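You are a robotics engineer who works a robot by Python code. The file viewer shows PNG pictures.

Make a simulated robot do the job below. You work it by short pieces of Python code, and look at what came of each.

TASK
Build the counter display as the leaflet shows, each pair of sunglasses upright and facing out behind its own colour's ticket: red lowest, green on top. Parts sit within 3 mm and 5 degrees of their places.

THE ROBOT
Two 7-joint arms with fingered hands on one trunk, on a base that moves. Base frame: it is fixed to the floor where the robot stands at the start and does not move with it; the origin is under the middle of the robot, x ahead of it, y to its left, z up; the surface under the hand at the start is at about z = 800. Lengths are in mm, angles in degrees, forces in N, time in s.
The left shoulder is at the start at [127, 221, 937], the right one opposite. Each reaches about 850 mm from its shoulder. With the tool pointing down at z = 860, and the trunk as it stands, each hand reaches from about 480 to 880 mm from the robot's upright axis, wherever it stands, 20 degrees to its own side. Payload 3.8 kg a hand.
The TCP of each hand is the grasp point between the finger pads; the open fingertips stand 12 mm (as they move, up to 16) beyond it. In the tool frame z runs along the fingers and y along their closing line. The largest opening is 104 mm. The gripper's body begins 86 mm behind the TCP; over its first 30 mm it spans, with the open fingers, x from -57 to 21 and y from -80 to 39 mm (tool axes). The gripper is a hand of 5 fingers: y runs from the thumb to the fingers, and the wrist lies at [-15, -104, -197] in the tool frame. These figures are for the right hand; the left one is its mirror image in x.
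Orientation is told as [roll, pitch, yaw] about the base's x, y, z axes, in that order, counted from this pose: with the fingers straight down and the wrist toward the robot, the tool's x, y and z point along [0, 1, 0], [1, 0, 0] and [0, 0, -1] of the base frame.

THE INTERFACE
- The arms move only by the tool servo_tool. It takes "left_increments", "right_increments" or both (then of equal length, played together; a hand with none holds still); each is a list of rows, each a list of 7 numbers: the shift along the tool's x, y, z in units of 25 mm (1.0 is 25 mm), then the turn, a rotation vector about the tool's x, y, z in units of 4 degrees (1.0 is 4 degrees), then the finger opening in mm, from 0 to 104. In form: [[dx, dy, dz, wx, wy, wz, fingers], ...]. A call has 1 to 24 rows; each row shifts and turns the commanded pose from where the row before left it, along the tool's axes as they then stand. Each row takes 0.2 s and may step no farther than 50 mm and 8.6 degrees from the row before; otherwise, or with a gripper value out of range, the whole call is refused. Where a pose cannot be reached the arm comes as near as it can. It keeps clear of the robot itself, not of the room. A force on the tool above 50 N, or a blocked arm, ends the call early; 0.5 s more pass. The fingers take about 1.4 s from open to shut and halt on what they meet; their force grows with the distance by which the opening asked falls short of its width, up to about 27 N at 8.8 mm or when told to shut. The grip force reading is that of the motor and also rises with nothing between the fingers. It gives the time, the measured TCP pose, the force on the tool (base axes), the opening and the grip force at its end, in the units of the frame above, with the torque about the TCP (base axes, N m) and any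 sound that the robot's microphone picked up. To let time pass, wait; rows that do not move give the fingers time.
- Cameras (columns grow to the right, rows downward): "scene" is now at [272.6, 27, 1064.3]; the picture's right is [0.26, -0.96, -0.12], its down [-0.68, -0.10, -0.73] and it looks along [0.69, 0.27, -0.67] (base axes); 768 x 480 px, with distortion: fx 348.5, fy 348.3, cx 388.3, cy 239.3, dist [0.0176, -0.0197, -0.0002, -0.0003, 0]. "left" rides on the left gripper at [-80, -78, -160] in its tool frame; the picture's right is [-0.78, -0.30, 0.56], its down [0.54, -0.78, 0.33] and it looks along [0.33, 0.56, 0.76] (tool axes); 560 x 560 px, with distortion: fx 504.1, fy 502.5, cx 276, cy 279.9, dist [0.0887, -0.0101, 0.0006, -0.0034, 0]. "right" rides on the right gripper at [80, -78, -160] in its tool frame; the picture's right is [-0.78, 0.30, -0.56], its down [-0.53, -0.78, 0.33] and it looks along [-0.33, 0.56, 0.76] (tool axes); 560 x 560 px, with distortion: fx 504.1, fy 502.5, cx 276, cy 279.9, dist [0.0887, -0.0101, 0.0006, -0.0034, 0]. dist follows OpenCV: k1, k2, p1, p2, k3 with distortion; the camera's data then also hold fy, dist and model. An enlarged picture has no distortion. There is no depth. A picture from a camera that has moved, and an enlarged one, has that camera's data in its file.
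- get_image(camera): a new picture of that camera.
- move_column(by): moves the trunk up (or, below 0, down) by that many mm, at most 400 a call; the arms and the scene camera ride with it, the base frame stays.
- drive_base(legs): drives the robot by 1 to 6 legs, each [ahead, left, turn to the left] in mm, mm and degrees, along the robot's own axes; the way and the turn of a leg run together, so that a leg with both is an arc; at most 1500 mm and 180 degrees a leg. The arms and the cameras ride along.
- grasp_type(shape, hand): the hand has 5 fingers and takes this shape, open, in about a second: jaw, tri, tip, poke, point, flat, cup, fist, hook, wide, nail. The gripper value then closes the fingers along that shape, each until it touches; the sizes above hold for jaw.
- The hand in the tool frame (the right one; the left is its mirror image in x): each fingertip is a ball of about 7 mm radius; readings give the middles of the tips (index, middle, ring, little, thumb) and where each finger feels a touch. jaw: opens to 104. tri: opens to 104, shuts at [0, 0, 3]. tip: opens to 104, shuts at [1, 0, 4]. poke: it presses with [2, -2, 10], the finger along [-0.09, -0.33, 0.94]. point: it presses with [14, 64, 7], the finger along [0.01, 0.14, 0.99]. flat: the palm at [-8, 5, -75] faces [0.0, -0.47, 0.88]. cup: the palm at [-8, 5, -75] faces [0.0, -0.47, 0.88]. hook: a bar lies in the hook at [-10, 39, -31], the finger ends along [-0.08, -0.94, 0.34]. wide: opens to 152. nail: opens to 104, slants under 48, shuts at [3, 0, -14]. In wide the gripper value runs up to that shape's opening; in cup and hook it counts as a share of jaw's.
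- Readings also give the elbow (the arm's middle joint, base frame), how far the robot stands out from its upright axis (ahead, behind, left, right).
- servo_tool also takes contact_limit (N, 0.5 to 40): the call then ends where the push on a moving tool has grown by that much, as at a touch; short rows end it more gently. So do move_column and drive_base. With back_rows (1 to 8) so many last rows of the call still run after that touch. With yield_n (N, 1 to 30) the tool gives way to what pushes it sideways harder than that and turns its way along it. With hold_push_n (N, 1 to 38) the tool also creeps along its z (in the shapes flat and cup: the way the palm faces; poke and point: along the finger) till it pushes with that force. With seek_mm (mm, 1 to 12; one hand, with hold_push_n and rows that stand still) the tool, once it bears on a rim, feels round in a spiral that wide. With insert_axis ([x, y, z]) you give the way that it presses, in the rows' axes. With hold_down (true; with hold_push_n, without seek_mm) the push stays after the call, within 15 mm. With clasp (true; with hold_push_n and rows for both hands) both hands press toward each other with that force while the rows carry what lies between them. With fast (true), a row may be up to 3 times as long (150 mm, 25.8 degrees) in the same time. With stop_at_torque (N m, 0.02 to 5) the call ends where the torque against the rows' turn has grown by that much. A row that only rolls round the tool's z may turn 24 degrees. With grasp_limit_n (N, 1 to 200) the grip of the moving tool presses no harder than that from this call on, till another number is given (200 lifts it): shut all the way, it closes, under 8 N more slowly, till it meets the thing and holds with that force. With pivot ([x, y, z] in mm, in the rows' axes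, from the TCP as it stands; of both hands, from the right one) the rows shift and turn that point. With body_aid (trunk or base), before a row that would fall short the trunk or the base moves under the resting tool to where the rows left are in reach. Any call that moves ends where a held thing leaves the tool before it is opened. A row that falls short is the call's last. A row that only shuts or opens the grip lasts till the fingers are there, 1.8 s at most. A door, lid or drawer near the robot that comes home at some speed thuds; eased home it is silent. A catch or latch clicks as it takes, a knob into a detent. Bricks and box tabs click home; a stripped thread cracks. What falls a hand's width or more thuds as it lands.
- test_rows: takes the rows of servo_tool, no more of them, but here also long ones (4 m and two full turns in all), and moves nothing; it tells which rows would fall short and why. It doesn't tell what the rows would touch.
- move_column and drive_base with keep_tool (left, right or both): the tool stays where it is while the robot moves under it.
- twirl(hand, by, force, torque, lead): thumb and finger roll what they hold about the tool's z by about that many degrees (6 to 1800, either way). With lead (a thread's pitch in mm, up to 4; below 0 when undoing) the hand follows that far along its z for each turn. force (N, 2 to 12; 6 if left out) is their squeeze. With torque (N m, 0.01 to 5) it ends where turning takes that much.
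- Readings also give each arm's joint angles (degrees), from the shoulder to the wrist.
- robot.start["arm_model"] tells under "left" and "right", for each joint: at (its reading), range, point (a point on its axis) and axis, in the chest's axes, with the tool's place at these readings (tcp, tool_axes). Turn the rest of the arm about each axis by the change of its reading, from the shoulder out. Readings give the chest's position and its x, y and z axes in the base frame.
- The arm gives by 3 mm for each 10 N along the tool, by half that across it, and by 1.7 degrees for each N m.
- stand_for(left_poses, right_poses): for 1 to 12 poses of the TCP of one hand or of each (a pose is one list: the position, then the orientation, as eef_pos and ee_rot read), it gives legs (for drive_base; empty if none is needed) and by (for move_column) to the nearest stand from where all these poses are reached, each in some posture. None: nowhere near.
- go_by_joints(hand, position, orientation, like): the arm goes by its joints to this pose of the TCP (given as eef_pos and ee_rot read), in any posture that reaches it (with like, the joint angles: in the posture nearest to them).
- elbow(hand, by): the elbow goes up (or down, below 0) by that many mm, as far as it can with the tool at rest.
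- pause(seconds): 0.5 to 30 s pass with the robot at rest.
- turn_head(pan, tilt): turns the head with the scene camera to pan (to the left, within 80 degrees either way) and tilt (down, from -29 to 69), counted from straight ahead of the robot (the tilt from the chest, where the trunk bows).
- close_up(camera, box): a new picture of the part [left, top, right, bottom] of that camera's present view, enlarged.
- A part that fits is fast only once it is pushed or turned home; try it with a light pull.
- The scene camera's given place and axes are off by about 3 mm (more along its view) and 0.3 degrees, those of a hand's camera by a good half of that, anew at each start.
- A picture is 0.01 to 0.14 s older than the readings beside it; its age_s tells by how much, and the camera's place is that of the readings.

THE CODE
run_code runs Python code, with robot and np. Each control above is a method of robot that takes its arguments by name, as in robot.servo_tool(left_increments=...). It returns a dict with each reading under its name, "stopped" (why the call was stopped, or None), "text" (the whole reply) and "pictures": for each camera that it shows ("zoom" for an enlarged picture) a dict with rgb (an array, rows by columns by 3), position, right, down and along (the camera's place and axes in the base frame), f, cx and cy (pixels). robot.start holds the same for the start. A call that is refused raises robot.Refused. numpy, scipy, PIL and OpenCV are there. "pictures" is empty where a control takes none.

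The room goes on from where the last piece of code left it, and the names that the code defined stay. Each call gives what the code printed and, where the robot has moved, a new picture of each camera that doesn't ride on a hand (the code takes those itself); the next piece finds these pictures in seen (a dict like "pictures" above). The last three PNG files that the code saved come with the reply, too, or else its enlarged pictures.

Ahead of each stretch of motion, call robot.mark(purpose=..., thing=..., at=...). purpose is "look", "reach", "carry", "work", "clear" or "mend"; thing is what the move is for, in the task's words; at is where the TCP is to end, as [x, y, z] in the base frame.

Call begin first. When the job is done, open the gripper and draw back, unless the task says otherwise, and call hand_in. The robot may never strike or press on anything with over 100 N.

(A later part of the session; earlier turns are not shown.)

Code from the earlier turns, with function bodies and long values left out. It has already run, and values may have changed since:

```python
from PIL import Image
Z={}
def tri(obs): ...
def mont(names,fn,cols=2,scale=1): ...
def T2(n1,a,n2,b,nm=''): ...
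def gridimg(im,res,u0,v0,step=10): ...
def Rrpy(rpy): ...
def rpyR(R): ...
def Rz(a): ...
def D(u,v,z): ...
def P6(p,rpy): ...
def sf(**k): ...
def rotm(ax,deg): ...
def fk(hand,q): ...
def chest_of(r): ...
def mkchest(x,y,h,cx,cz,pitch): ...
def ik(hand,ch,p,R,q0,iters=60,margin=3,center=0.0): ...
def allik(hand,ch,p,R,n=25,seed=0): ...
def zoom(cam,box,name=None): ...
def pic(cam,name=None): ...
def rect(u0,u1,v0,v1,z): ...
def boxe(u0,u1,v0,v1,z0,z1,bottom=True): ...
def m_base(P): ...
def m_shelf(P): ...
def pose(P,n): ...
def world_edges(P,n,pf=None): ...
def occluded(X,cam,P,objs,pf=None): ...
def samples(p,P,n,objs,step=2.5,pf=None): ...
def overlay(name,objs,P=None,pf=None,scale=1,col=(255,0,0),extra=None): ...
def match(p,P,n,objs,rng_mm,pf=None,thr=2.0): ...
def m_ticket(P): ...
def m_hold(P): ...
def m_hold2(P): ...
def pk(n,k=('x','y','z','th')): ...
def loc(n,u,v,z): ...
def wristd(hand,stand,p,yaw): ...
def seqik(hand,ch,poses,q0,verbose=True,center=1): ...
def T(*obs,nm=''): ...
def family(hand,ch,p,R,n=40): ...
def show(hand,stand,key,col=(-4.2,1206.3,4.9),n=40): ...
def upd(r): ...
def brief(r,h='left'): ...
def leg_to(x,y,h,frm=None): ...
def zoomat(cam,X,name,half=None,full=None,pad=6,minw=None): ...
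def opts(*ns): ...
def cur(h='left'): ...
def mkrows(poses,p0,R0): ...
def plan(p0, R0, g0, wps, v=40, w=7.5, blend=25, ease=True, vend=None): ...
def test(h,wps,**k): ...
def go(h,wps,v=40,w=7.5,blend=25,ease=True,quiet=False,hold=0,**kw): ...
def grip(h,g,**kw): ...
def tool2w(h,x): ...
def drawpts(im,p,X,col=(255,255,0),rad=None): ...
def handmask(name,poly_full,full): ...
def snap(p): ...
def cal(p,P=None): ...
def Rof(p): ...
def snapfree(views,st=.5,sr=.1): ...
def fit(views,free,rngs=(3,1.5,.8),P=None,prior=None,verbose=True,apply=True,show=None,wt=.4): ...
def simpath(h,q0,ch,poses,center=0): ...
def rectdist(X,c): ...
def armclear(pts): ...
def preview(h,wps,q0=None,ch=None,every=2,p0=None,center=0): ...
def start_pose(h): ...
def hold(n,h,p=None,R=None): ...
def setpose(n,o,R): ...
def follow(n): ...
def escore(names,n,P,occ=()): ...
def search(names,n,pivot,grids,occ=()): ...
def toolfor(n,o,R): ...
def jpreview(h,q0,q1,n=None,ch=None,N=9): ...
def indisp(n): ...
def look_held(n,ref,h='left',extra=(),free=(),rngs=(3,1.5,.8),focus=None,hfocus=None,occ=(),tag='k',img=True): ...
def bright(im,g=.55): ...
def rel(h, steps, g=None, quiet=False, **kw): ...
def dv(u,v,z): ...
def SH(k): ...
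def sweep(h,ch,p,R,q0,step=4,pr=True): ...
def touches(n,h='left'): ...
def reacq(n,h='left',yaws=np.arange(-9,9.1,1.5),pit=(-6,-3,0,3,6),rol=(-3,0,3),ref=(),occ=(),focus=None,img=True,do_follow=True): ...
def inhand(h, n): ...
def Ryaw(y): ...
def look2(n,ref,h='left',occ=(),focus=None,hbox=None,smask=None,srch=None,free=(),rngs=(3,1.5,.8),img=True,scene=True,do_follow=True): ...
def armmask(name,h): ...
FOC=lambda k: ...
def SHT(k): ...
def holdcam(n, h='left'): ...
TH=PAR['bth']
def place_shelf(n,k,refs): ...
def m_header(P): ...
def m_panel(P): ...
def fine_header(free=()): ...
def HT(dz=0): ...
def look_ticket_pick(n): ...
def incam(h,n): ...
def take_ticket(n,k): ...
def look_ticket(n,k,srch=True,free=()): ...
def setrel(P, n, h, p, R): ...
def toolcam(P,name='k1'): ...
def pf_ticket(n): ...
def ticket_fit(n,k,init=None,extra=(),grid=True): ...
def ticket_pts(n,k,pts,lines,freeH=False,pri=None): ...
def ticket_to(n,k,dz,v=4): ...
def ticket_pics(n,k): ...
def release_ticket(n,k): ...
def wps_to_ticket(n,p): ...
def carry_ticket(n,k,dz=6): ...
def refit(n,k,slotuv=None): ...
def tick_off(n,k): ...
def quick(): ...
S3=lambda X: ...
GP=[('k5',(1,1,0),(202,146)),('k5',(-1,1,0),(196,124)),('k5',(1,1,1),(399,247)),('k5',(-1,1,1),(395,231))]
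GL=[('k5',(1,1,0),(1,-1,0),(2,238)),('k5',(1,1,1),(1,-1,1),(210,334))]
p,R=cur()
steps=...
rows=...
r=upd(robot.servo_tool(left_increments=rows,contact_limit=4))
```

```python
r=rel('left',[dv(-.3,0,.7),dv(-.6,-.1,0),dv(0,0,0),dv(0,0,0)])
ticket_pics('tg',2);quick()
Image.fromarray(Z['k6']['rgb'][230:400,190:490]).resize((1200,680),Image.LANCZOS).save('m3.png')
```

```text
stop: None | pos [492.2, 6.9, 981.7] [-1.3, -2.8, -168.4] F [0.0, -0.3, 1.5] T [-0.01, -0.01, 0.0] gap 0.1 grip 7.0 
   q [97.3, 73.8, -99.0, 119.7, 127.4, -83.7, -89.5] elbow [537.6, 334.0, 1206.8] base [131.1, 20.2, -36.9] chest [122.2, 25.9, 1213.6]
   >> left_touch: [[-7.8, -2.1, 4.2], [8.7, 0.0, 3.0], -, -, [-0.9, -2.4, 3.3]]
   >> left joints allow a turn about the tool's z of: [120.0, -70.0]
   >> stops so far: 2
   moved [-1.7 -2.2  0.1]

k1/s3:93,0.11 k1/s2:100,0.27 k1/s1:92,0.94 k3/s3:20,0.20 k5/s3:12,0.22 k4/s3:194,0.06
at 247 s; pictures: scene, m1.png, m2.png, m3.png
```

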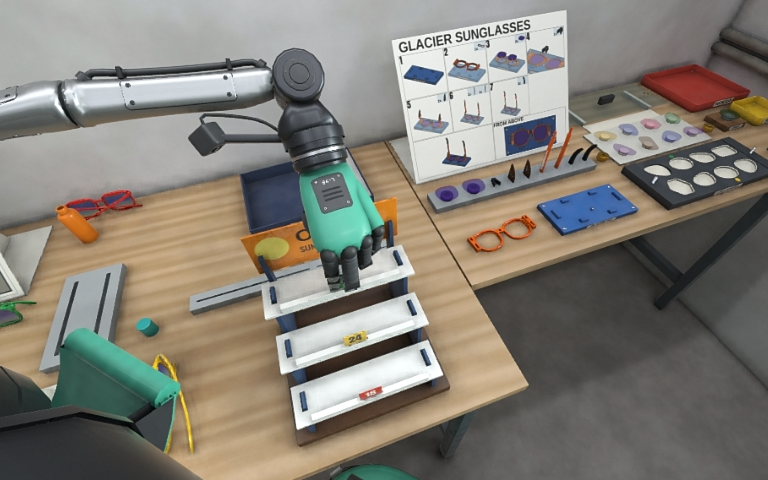

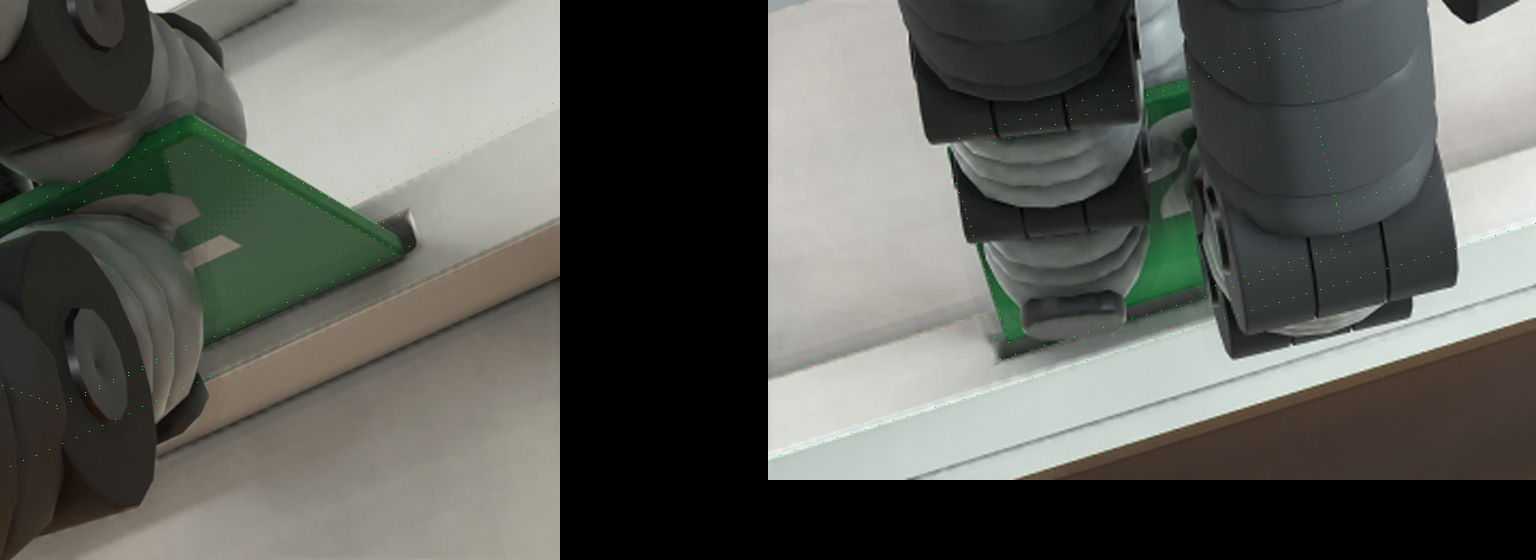

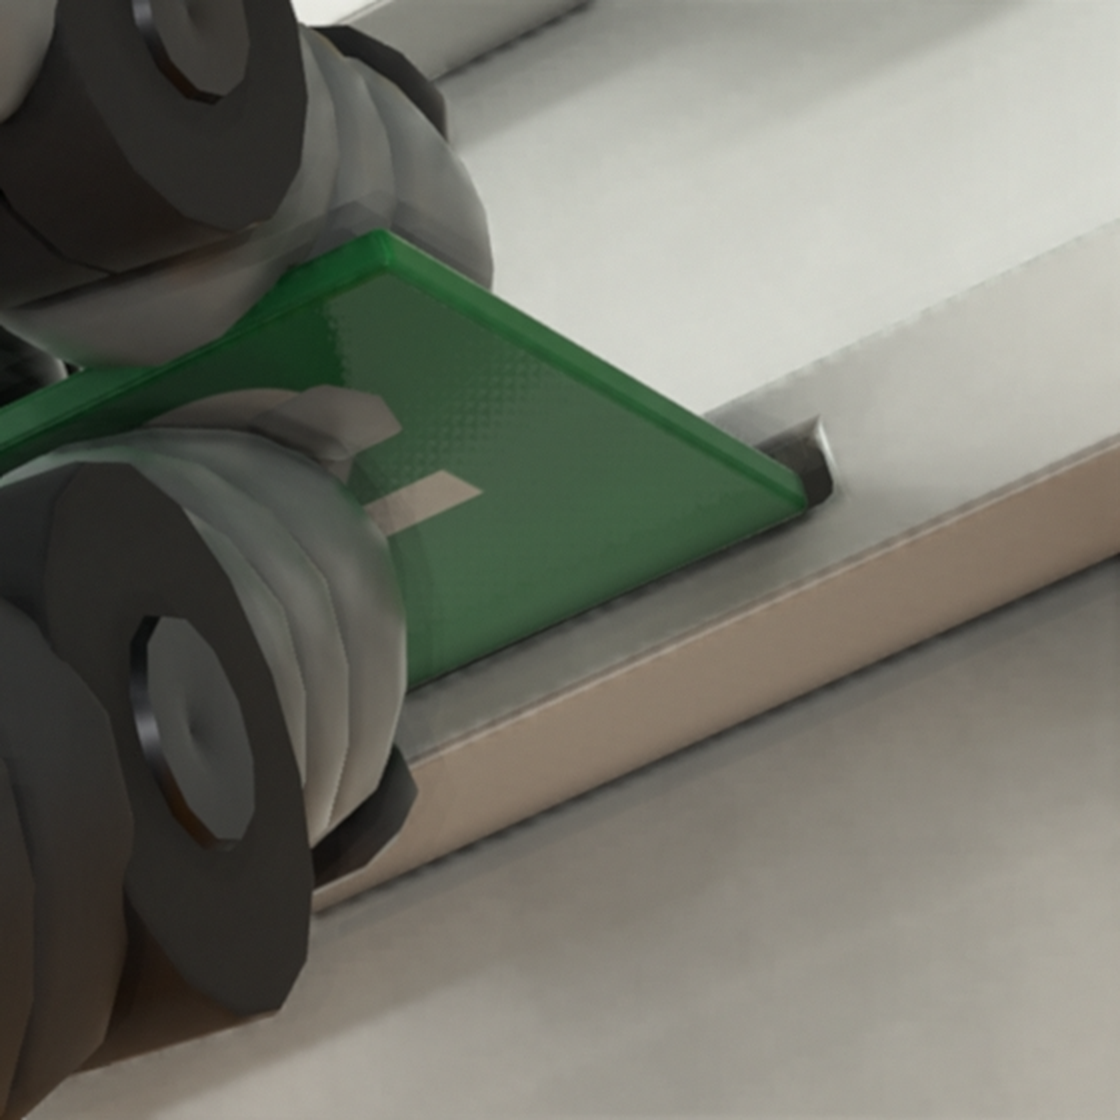

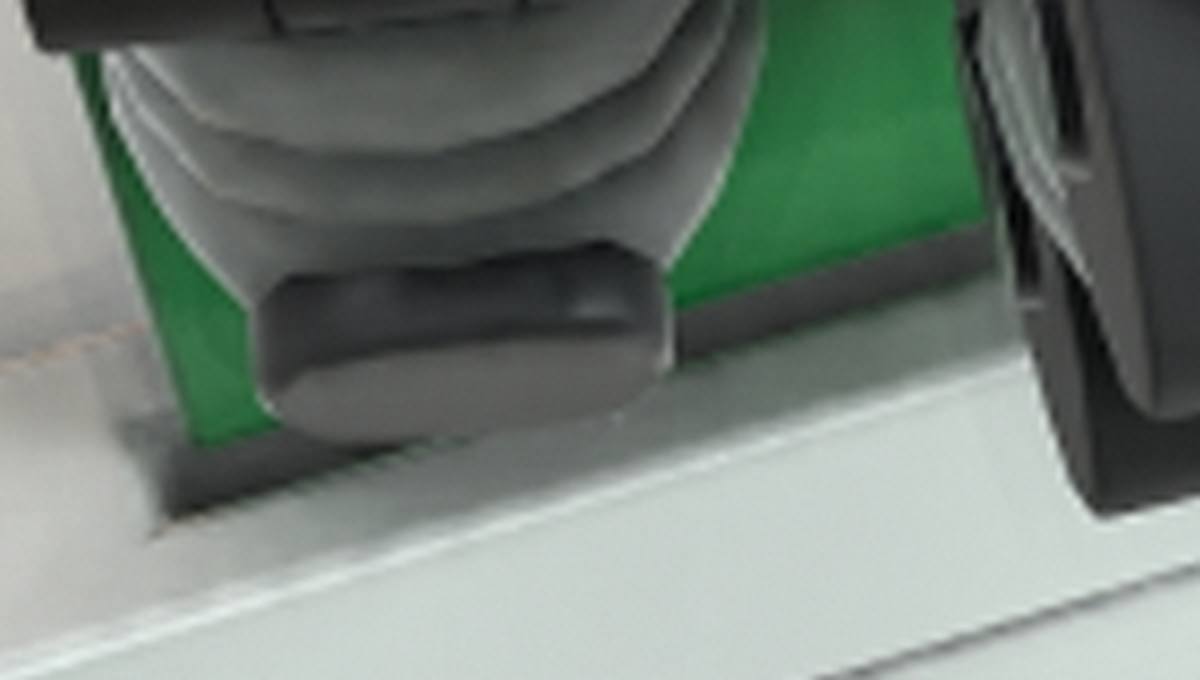

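```python
r=rel('left',[dv(-.3,.2,.8),dv(-.5,.4,0),dv(0,0,0),dv(0,0,0)])
ticket_pics('tg',2);quick()
Image.fromarray(Z['k6']['rgb'][230:400,190:490]).resize((1200,680),Image.LANCZOS).save('m3.png')
```

```text
stop: None | pos [492.9, 8.6, 983.5] [-1.3, -2.8, -168.4] F [-0.6, -0.3, 0.1] T [0.0, 0.01, -0.03] gap 0.1 grip 6.5 
   q [97.3, 74.1, -99.0, 119.9, 127.4, -83.8, -89.5] elbow [539.5, 333.8, 1208.4] base [131.1, 20.2, -36.9] chest [122.3, 25.8, 1213.6]
   >> left_touch: [[-7.9, -2.0, 4.0], [8.5, -0.8, 3.8], -, -, [-1.0, -3.0, 3.3]]
   >> left joints allow a turn about the tool's z of: [120.0, -70.0]
   >> stops so far: 2
   moved [0.9 1.6 1.8]

k1/s3:92,0.14 k1/s2:99,0.26 k1/s1:94,0.89 k3/s3:22,0.24 k5/s3:12,0.31 k4/s3:198,0.07
at 248 s; pictures: scene, m1.png, m2.png, m3.png
```

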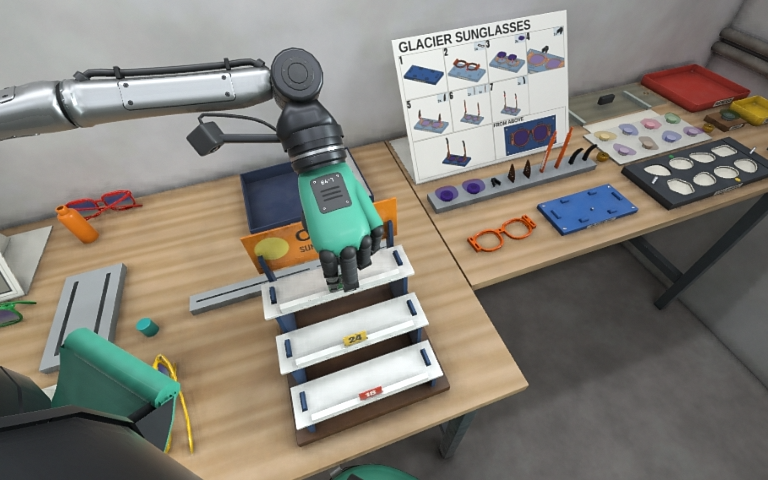

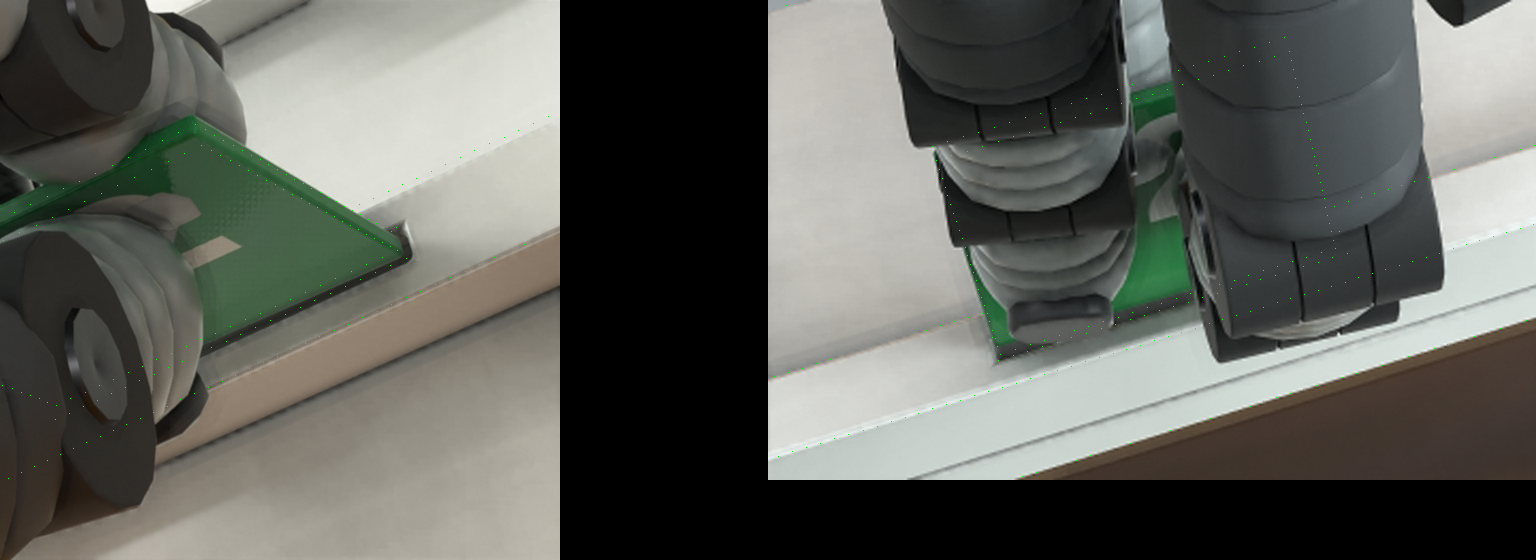

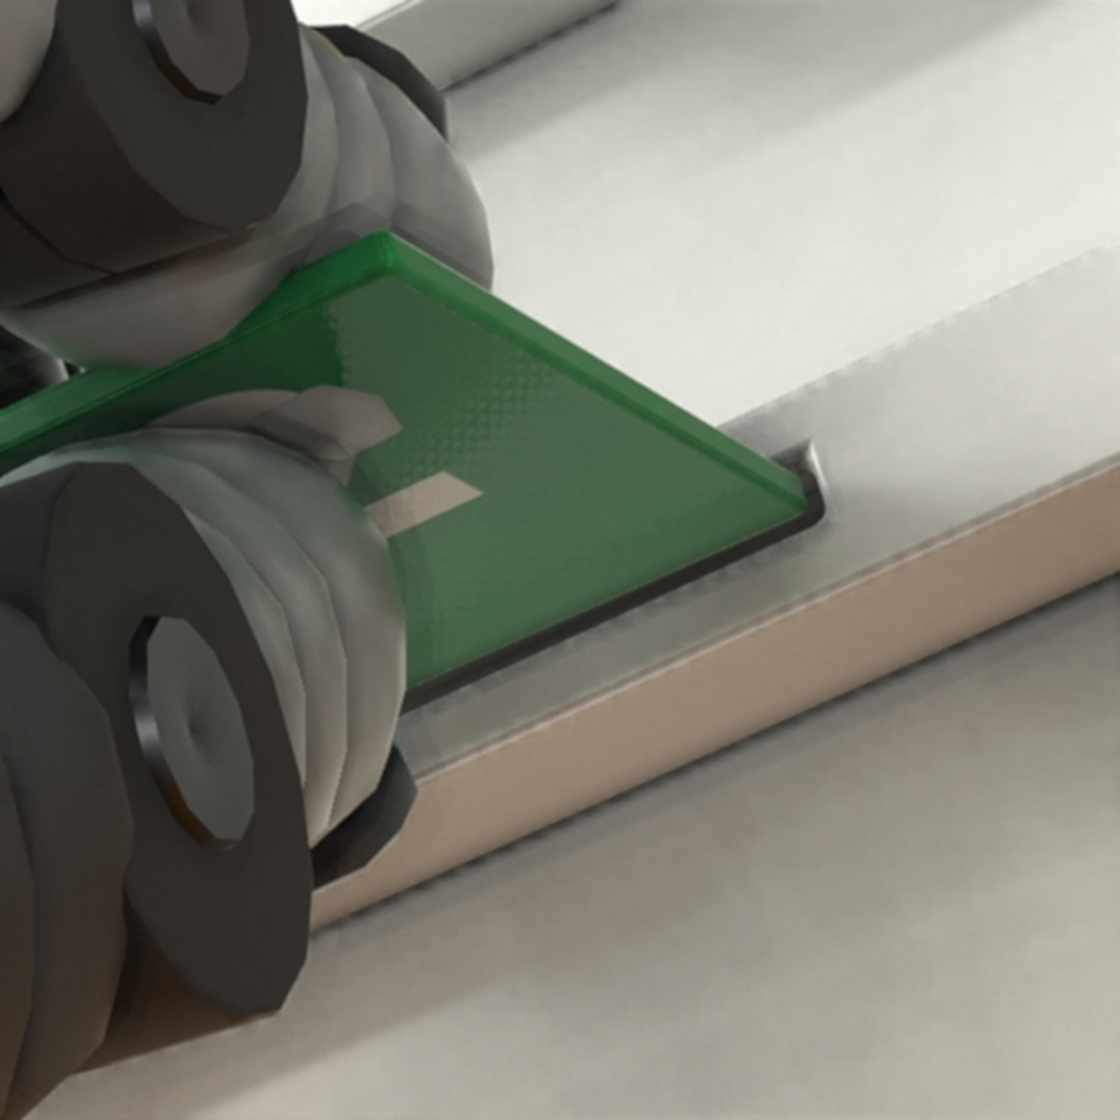

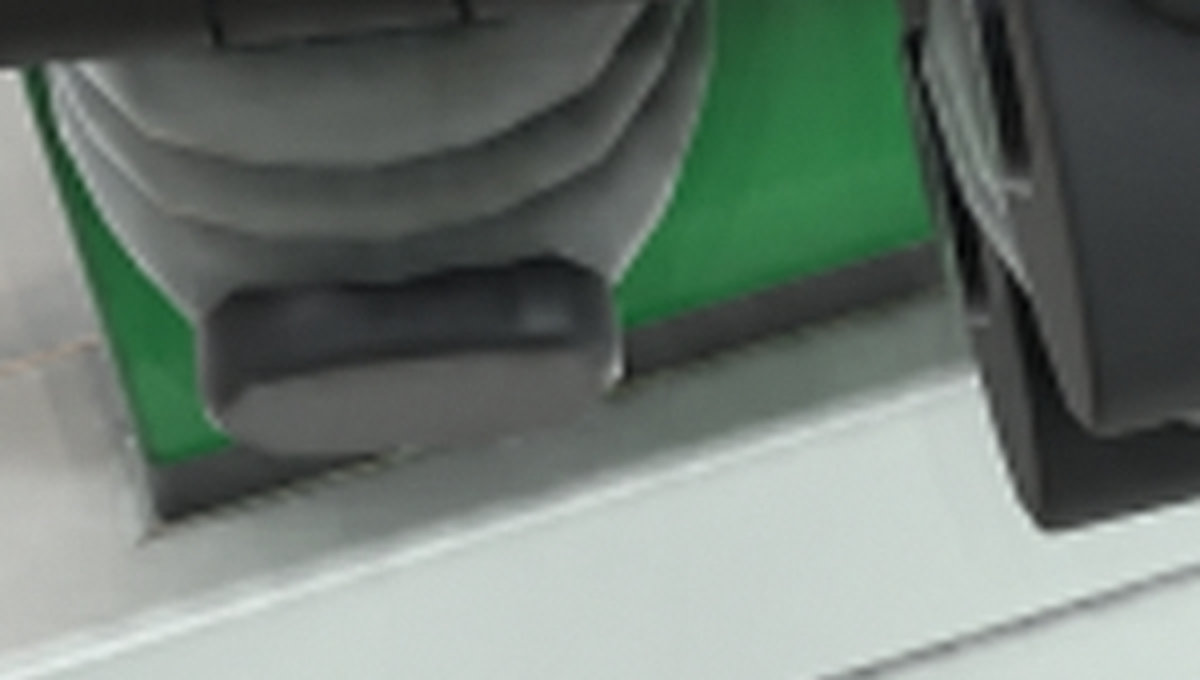

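```python
for a,b_ in [((399,238),(229.5,347)),((406,219),(224.5,366)),((417,261),(216,335))]: print(S3(T(('k5',a),('k6',b_))))
GP=[('k5',(1,1,0),(198,136)),('k5',(-1,1,0),(193,115)),('k5',(1,1,1),(403,255)),('k5',(-1,1,1),(399,238))];GL=[('k5',(1,1,0),(1,-1,0),(2,237)),('k5',(1,1,1),(1,-1,1),(204,345))]
b,e=ticket_pts('tg',2,GP+[('k6',(-1,1,1),(229.5,347))],GL+[('k6',(-1,1,1),(-1,-1,1),(420,291)),('k6',(1,1,0),(1,-1,0),(385,88))],pri=dict(wx=(0,2),wy=(-2.5,2),wd=(7,1.5),wro=(0,4),wpi=(-4,10),wth=(0,10),iH=(29.5,1.5)))
```

```text
[492.2  22.8 956.4] [array([-1.9,  1.5]), array([-1.6,  1.3])]
[-0.2, 15.38, 0.32]
 [490.8  23.5 955.9] [array([-1.5,  1.2]), array([-1.3,  1. ])]
[-1.53, 16.19, -0.23]
 [494.   23.8 956. ] [array([-0.6,  0.5]), array([-0.5,  0.4])]
[1.74, 16.1, -0.11]
wx=0.95(0.07) wy=-2.89(0.08) wd=6.74(0.11) wro=-1.42(0.21) wpi=-4.97(0.20) wth=-4.33(0.38) [ 0.1  0.3 -0.1  0.7 -0.   0.9 -1.  -0.1 -1.1  1.9 -1.9  1.   0.3  0.6  0.5 -0.2 -0.2 -0.4 -0.1 -0.4]
lower edge from slot mouth [0.4, 0.52, 0.35] angles [-0.3, -2.4, -0.0]
at 248 s; pictures: none, as the robot has not moved
```

```python
r=rel('left',[dv(-.5,-.1,-.3),dv(-.2,0,-.7),dv(0,0,-1),dv(0,0,-1.3),dv(0,0,-1.5),dv(.2,0,-1.5),dv(.2,0,-1.3),dv(0,0,-1.1),dv(0,0,-.9),dv(0,0,-.5),dv(0,0,0)],contact_limit=4)
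ticket_pics('tg',2);tick_off('tg',2);quick()
```

```text
stop: stopped in row 6 (left hand): the force on the tool changed by as much as was asked; the commanded pose now lies on the row's line, as far along as the tool got | pos [491.6, 7.5, 982.5] [-1.3, -2.8, -168.4] F [-0.2, -0.7, 1.0] T [-0.01, -0.02, 0.01] gap 0.1 grip 7.1 
   q [97.0, 74.1, -98.8, 120.1, 127.3, -83.6, -89.3] elbow [537.7, 332.8, 1207.8] base [131.2, 20.2, -36.9] chest [122.2, 25.8, 1213.6]
   >> left_touch: [[-8.0, -2.8, 3.4], [8.5, 0.2, 2.9], -, -, [-0.6, -2.7, 3.1]]
   >> left joints allow a turn about the tool's z of: [120.0, -70.0]
   >> stops so far: 2
   >> stopped in row 6 (left hand): the force on the tool changed by as much as was asked; the commanded pose now lies on the row's line, as far along as the tool got
   moved [-1.4 -0.9 -1. ]

k1/s3:89,0.23 k1/s2:99,0.21 k1/s1:92,0.78 k3/s3:18,0.06 k5/s3:14,0.06 k4/s3:196,0.06
edge [-1.31, 0.57, -0.72] [-0.4, -2.4, -0.0]
at 250 s; pictures: scene, m1.png, m2.png
```

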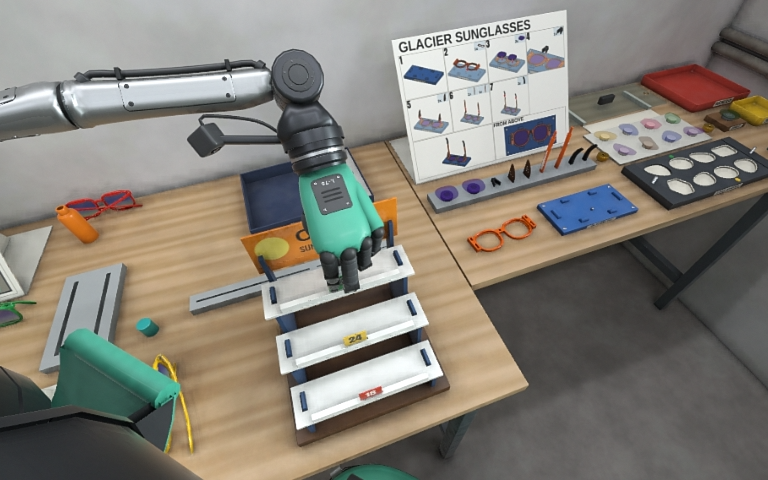

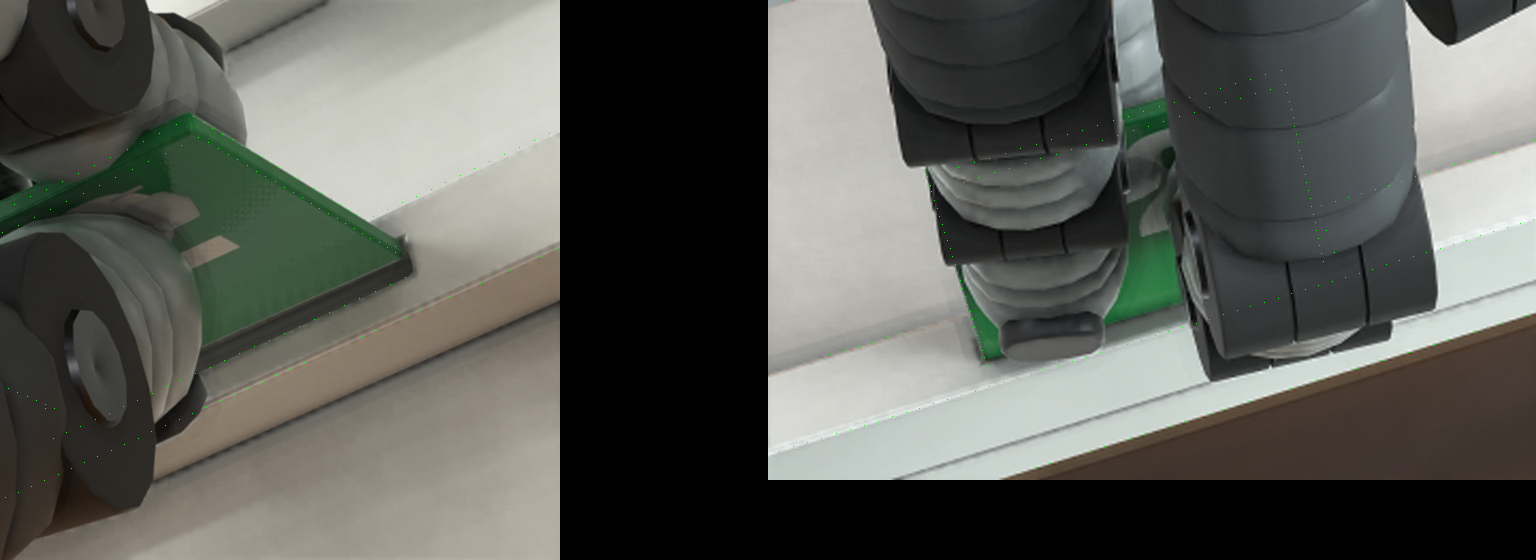

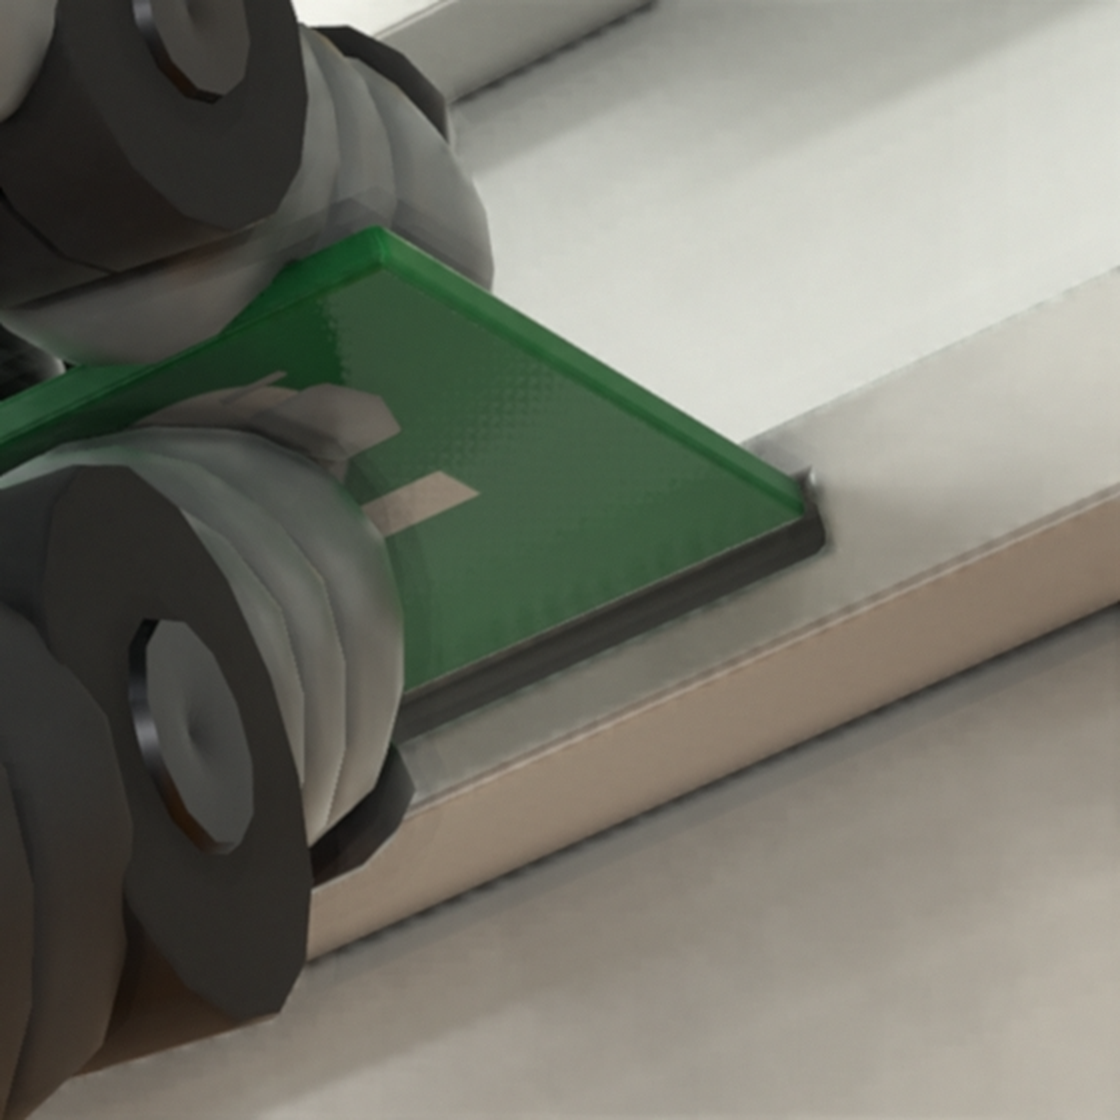

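```python
r=rel('left',[dv(.5,0,.3),dv(.6,0,0),dv(.2,0,0),dv(0,0,0),dv(0,0,0)])
ticket_pics('tg',2);tick_off('tg',2);quick()
```

```text
stop: None | pos [491.8, 8.0, 982.5] [-1.3, -2.8, -168.4] F [0.0, -0.2, 2.5] T [0.01, 0.0, 0.02] gap 0.1 grip 6.7 
   q [97.0, 74.2, -98.8, 120.1, 127.3, -83.6, -89.5] elbow [537.7, 332.8, 1207.8] base [131.1, 20.2, -36.9] chest [121.9, 25.8, 1213.7]
   >> left_touch: [[-8.9, -2.1, 4.1], [9.2, 0.1, 3.1], -, -, [-0.3, -3.1, 4.0]]
   >> left joints allow a turn about the tool's z of: [120.0, -70.0]
   >> stops so far: 2
   moved [0.3 0.5 0. ]

k1/s3:88,0.19 k1/s2:100,0.20 k1/s1:92,0.79 k3/s3:19,0.05 k5/s3:14,0.11 k4/s3:194,0.07
edge [-1.01, 0.57, -0.43] [-0.4, -2.5, -0.1]
at 251 s; pictures: scene, m1.png, m2.png
```

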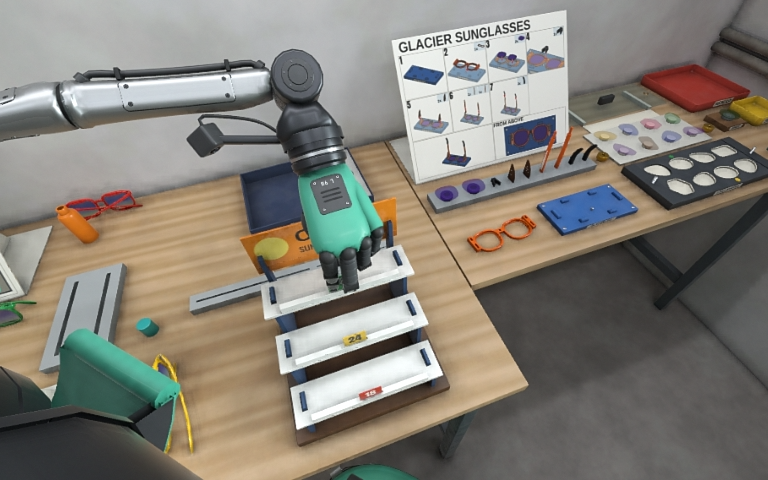

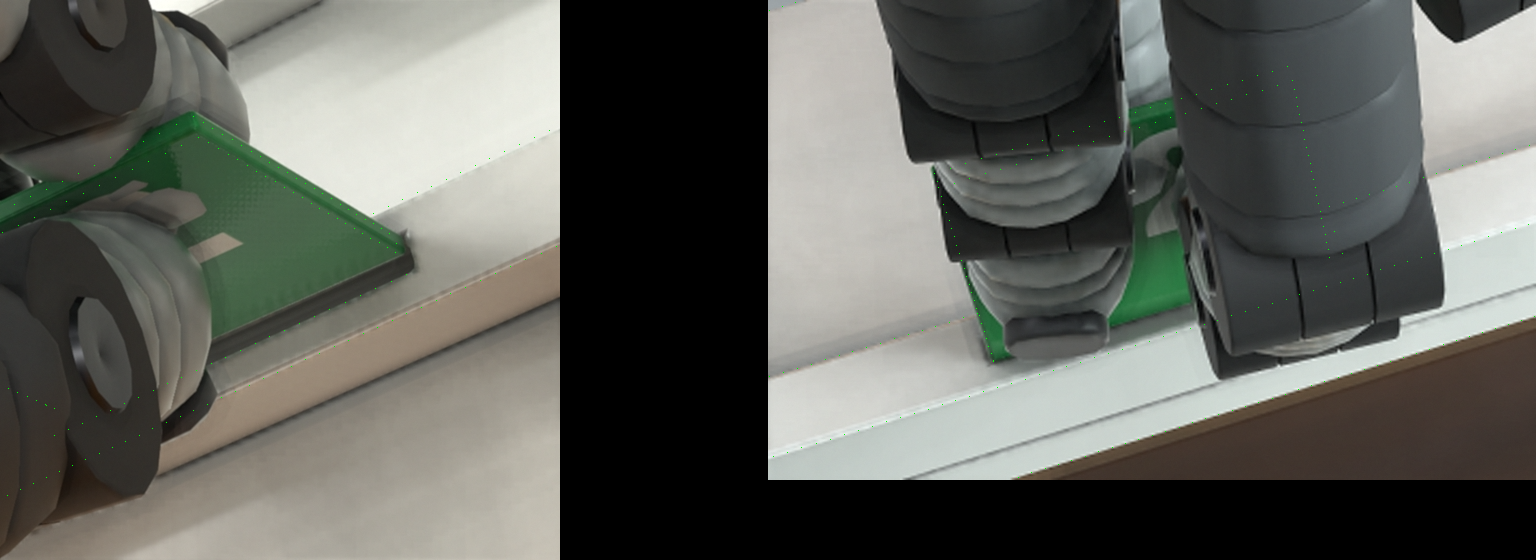

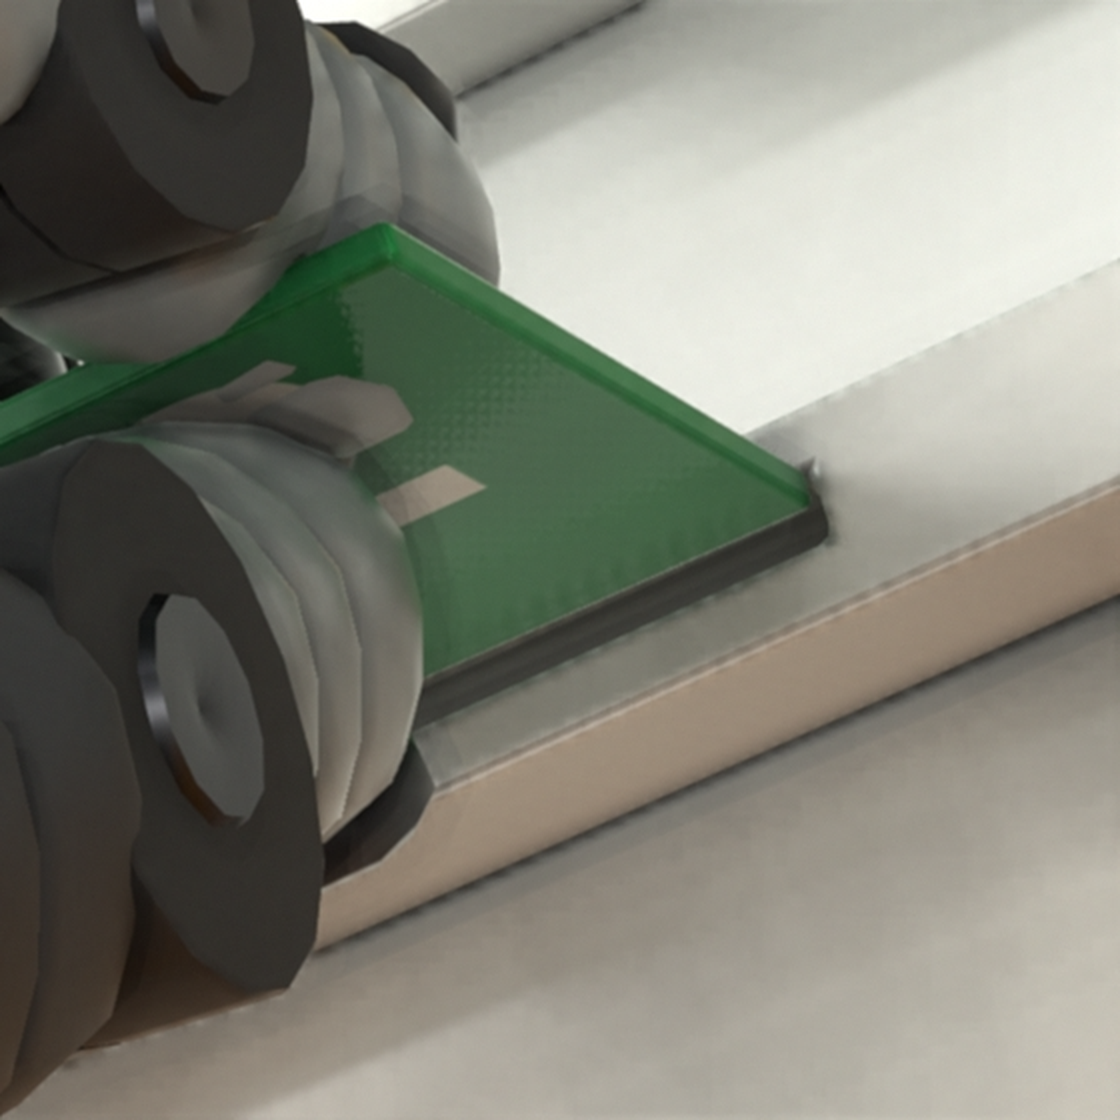

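```python
r=rel('left',[dv(.2,0,.6),dv(.1,0,.3),dv(0,0,0),dv(0,0,0)])
ticket_pics('tg',2);tick_off('tg',2);quick()
```

```text
stop: None | pos [492.6, 8.6, 982.2] [-1.3, -2.8, -168.4] F [0.3, 0.8, 1.6] T [0.02, 0.02, -0.01] gap 0.1 grip 7.2 
   q [97.0, 74.1, -98.7, 119.9, 127.3, -83.7, -89.5] elbow [537.7, 332.8, 1207.8] base [131.1, 20.2, -36.9] chest [122.0, 25.8, 1213.6]
   >> left_touch: [[-8.5, -2.1, 3.9], [9.4, 0.4, 4.0], -, -, [-0.6, -2.9, 3.2]]
   >> left joints allow a turn about the tool's z of: [120.0, -70.0]
   >> stops so far: 2
   moved [ 0.9  0.5 -0.3]

k1/s3:93,0.14 k1/s2:100,0.22 k1/s1:95,0.87 k3/s3:23,0.21 k5/s3:14,0.33 k4/s3:198,0.07
edge [0.3, 0.52, -0.21] [-0.4, -2.4, 0.0]
at 252 s; pictures: scene, m1.png, m2.png
```

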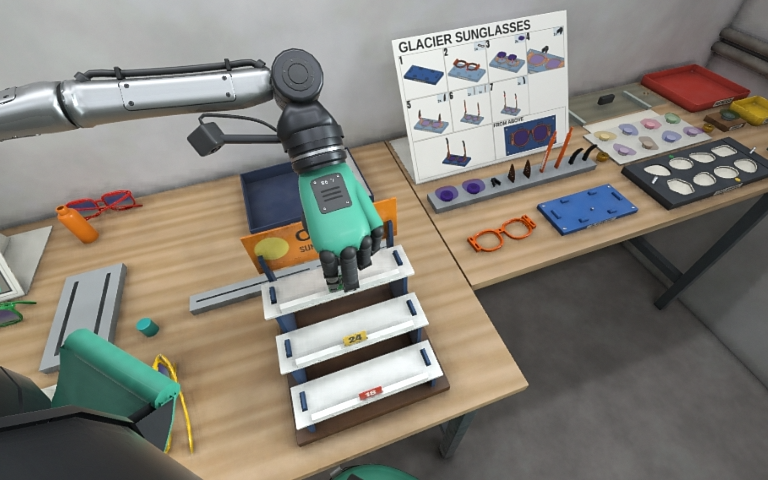

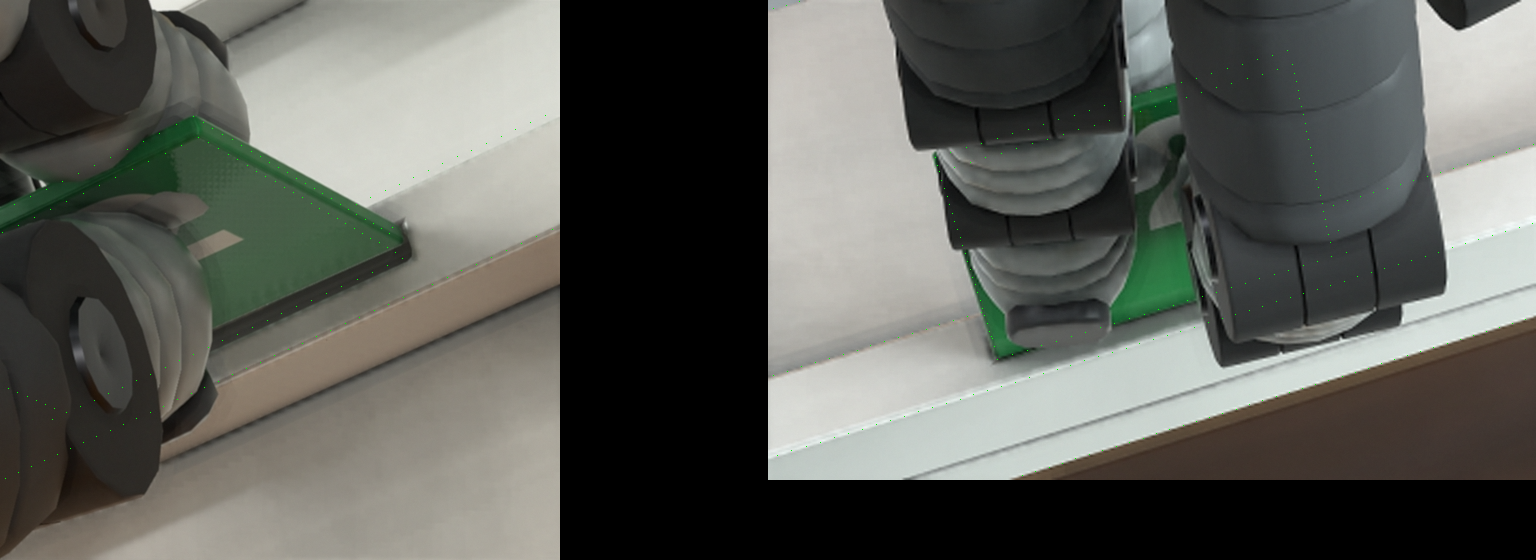

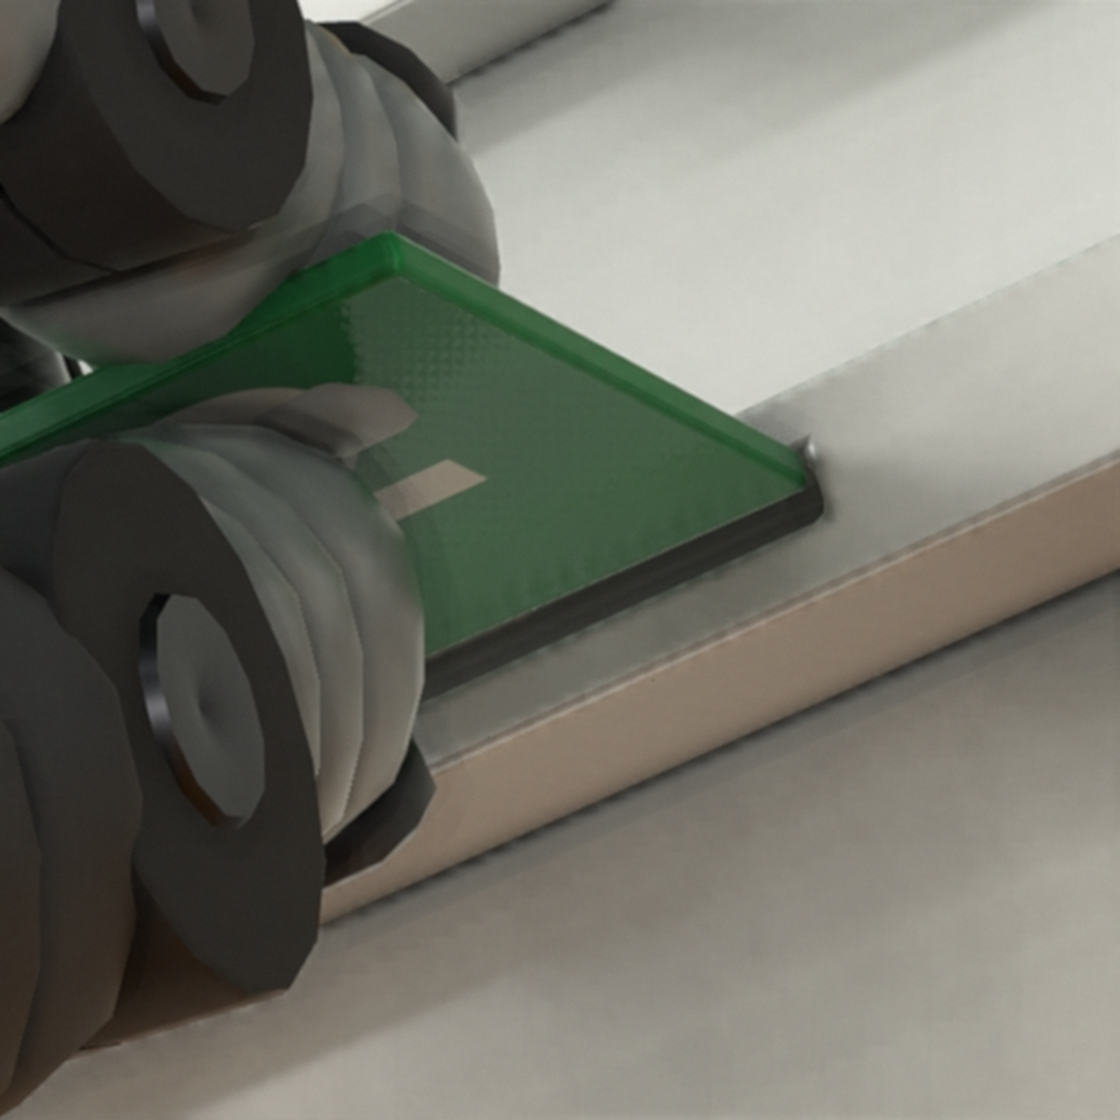

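```python
r=rel('left',[dv(.3,0,.4),dv(.2,0,0),dv(0,0,0),dv(0,0,0)])
ticket_pics('tg',2);tick_off('tg',2);quick()
Image.fromarray(Z['k6']['rgb'][230:400,190:490]).resize((1200,680),Image.LANCZOS).save('m1.png')
```

```text
stop: None | pos [492.6, 8.6, 982.2] [-1.3, -2.8, -168.4] F [0.1, 0.0, 2.1] T [-0.01, -0.03, -0.01] gap 0.1 grip 7.4 
   q [97.0, 74.1, -98.7, 119.9, 127.3, -83.7, -89.5] elbow [537.7, 332.8, 1207.8] base [131.1, 20.2, -36.9] chest [122.1, 25.8, 1213.6]
   >> left_touch: [[-8.9, -2.1, 4.6], [8.7, -0.5, 3.5], -, -, [-1.4, -2.9, 4.2]]
   >> left joints allow a turn about the tool's z of: [120.0, -70.0]
   >> stops so far: 2
   moved [0. 0. 0.]

k1/s3:93,0.13 k1/s2:100,0.24 k1/s1:94,0.85 k3/s3:23,0.20 k5/s3:13,0.34 k4/s3:197,0.06
edge [0.34, 0.53, -0.19] [-0.4, -2.4, 0.0]
at 253 s; pictures: scene, m2.png, m1.png
```

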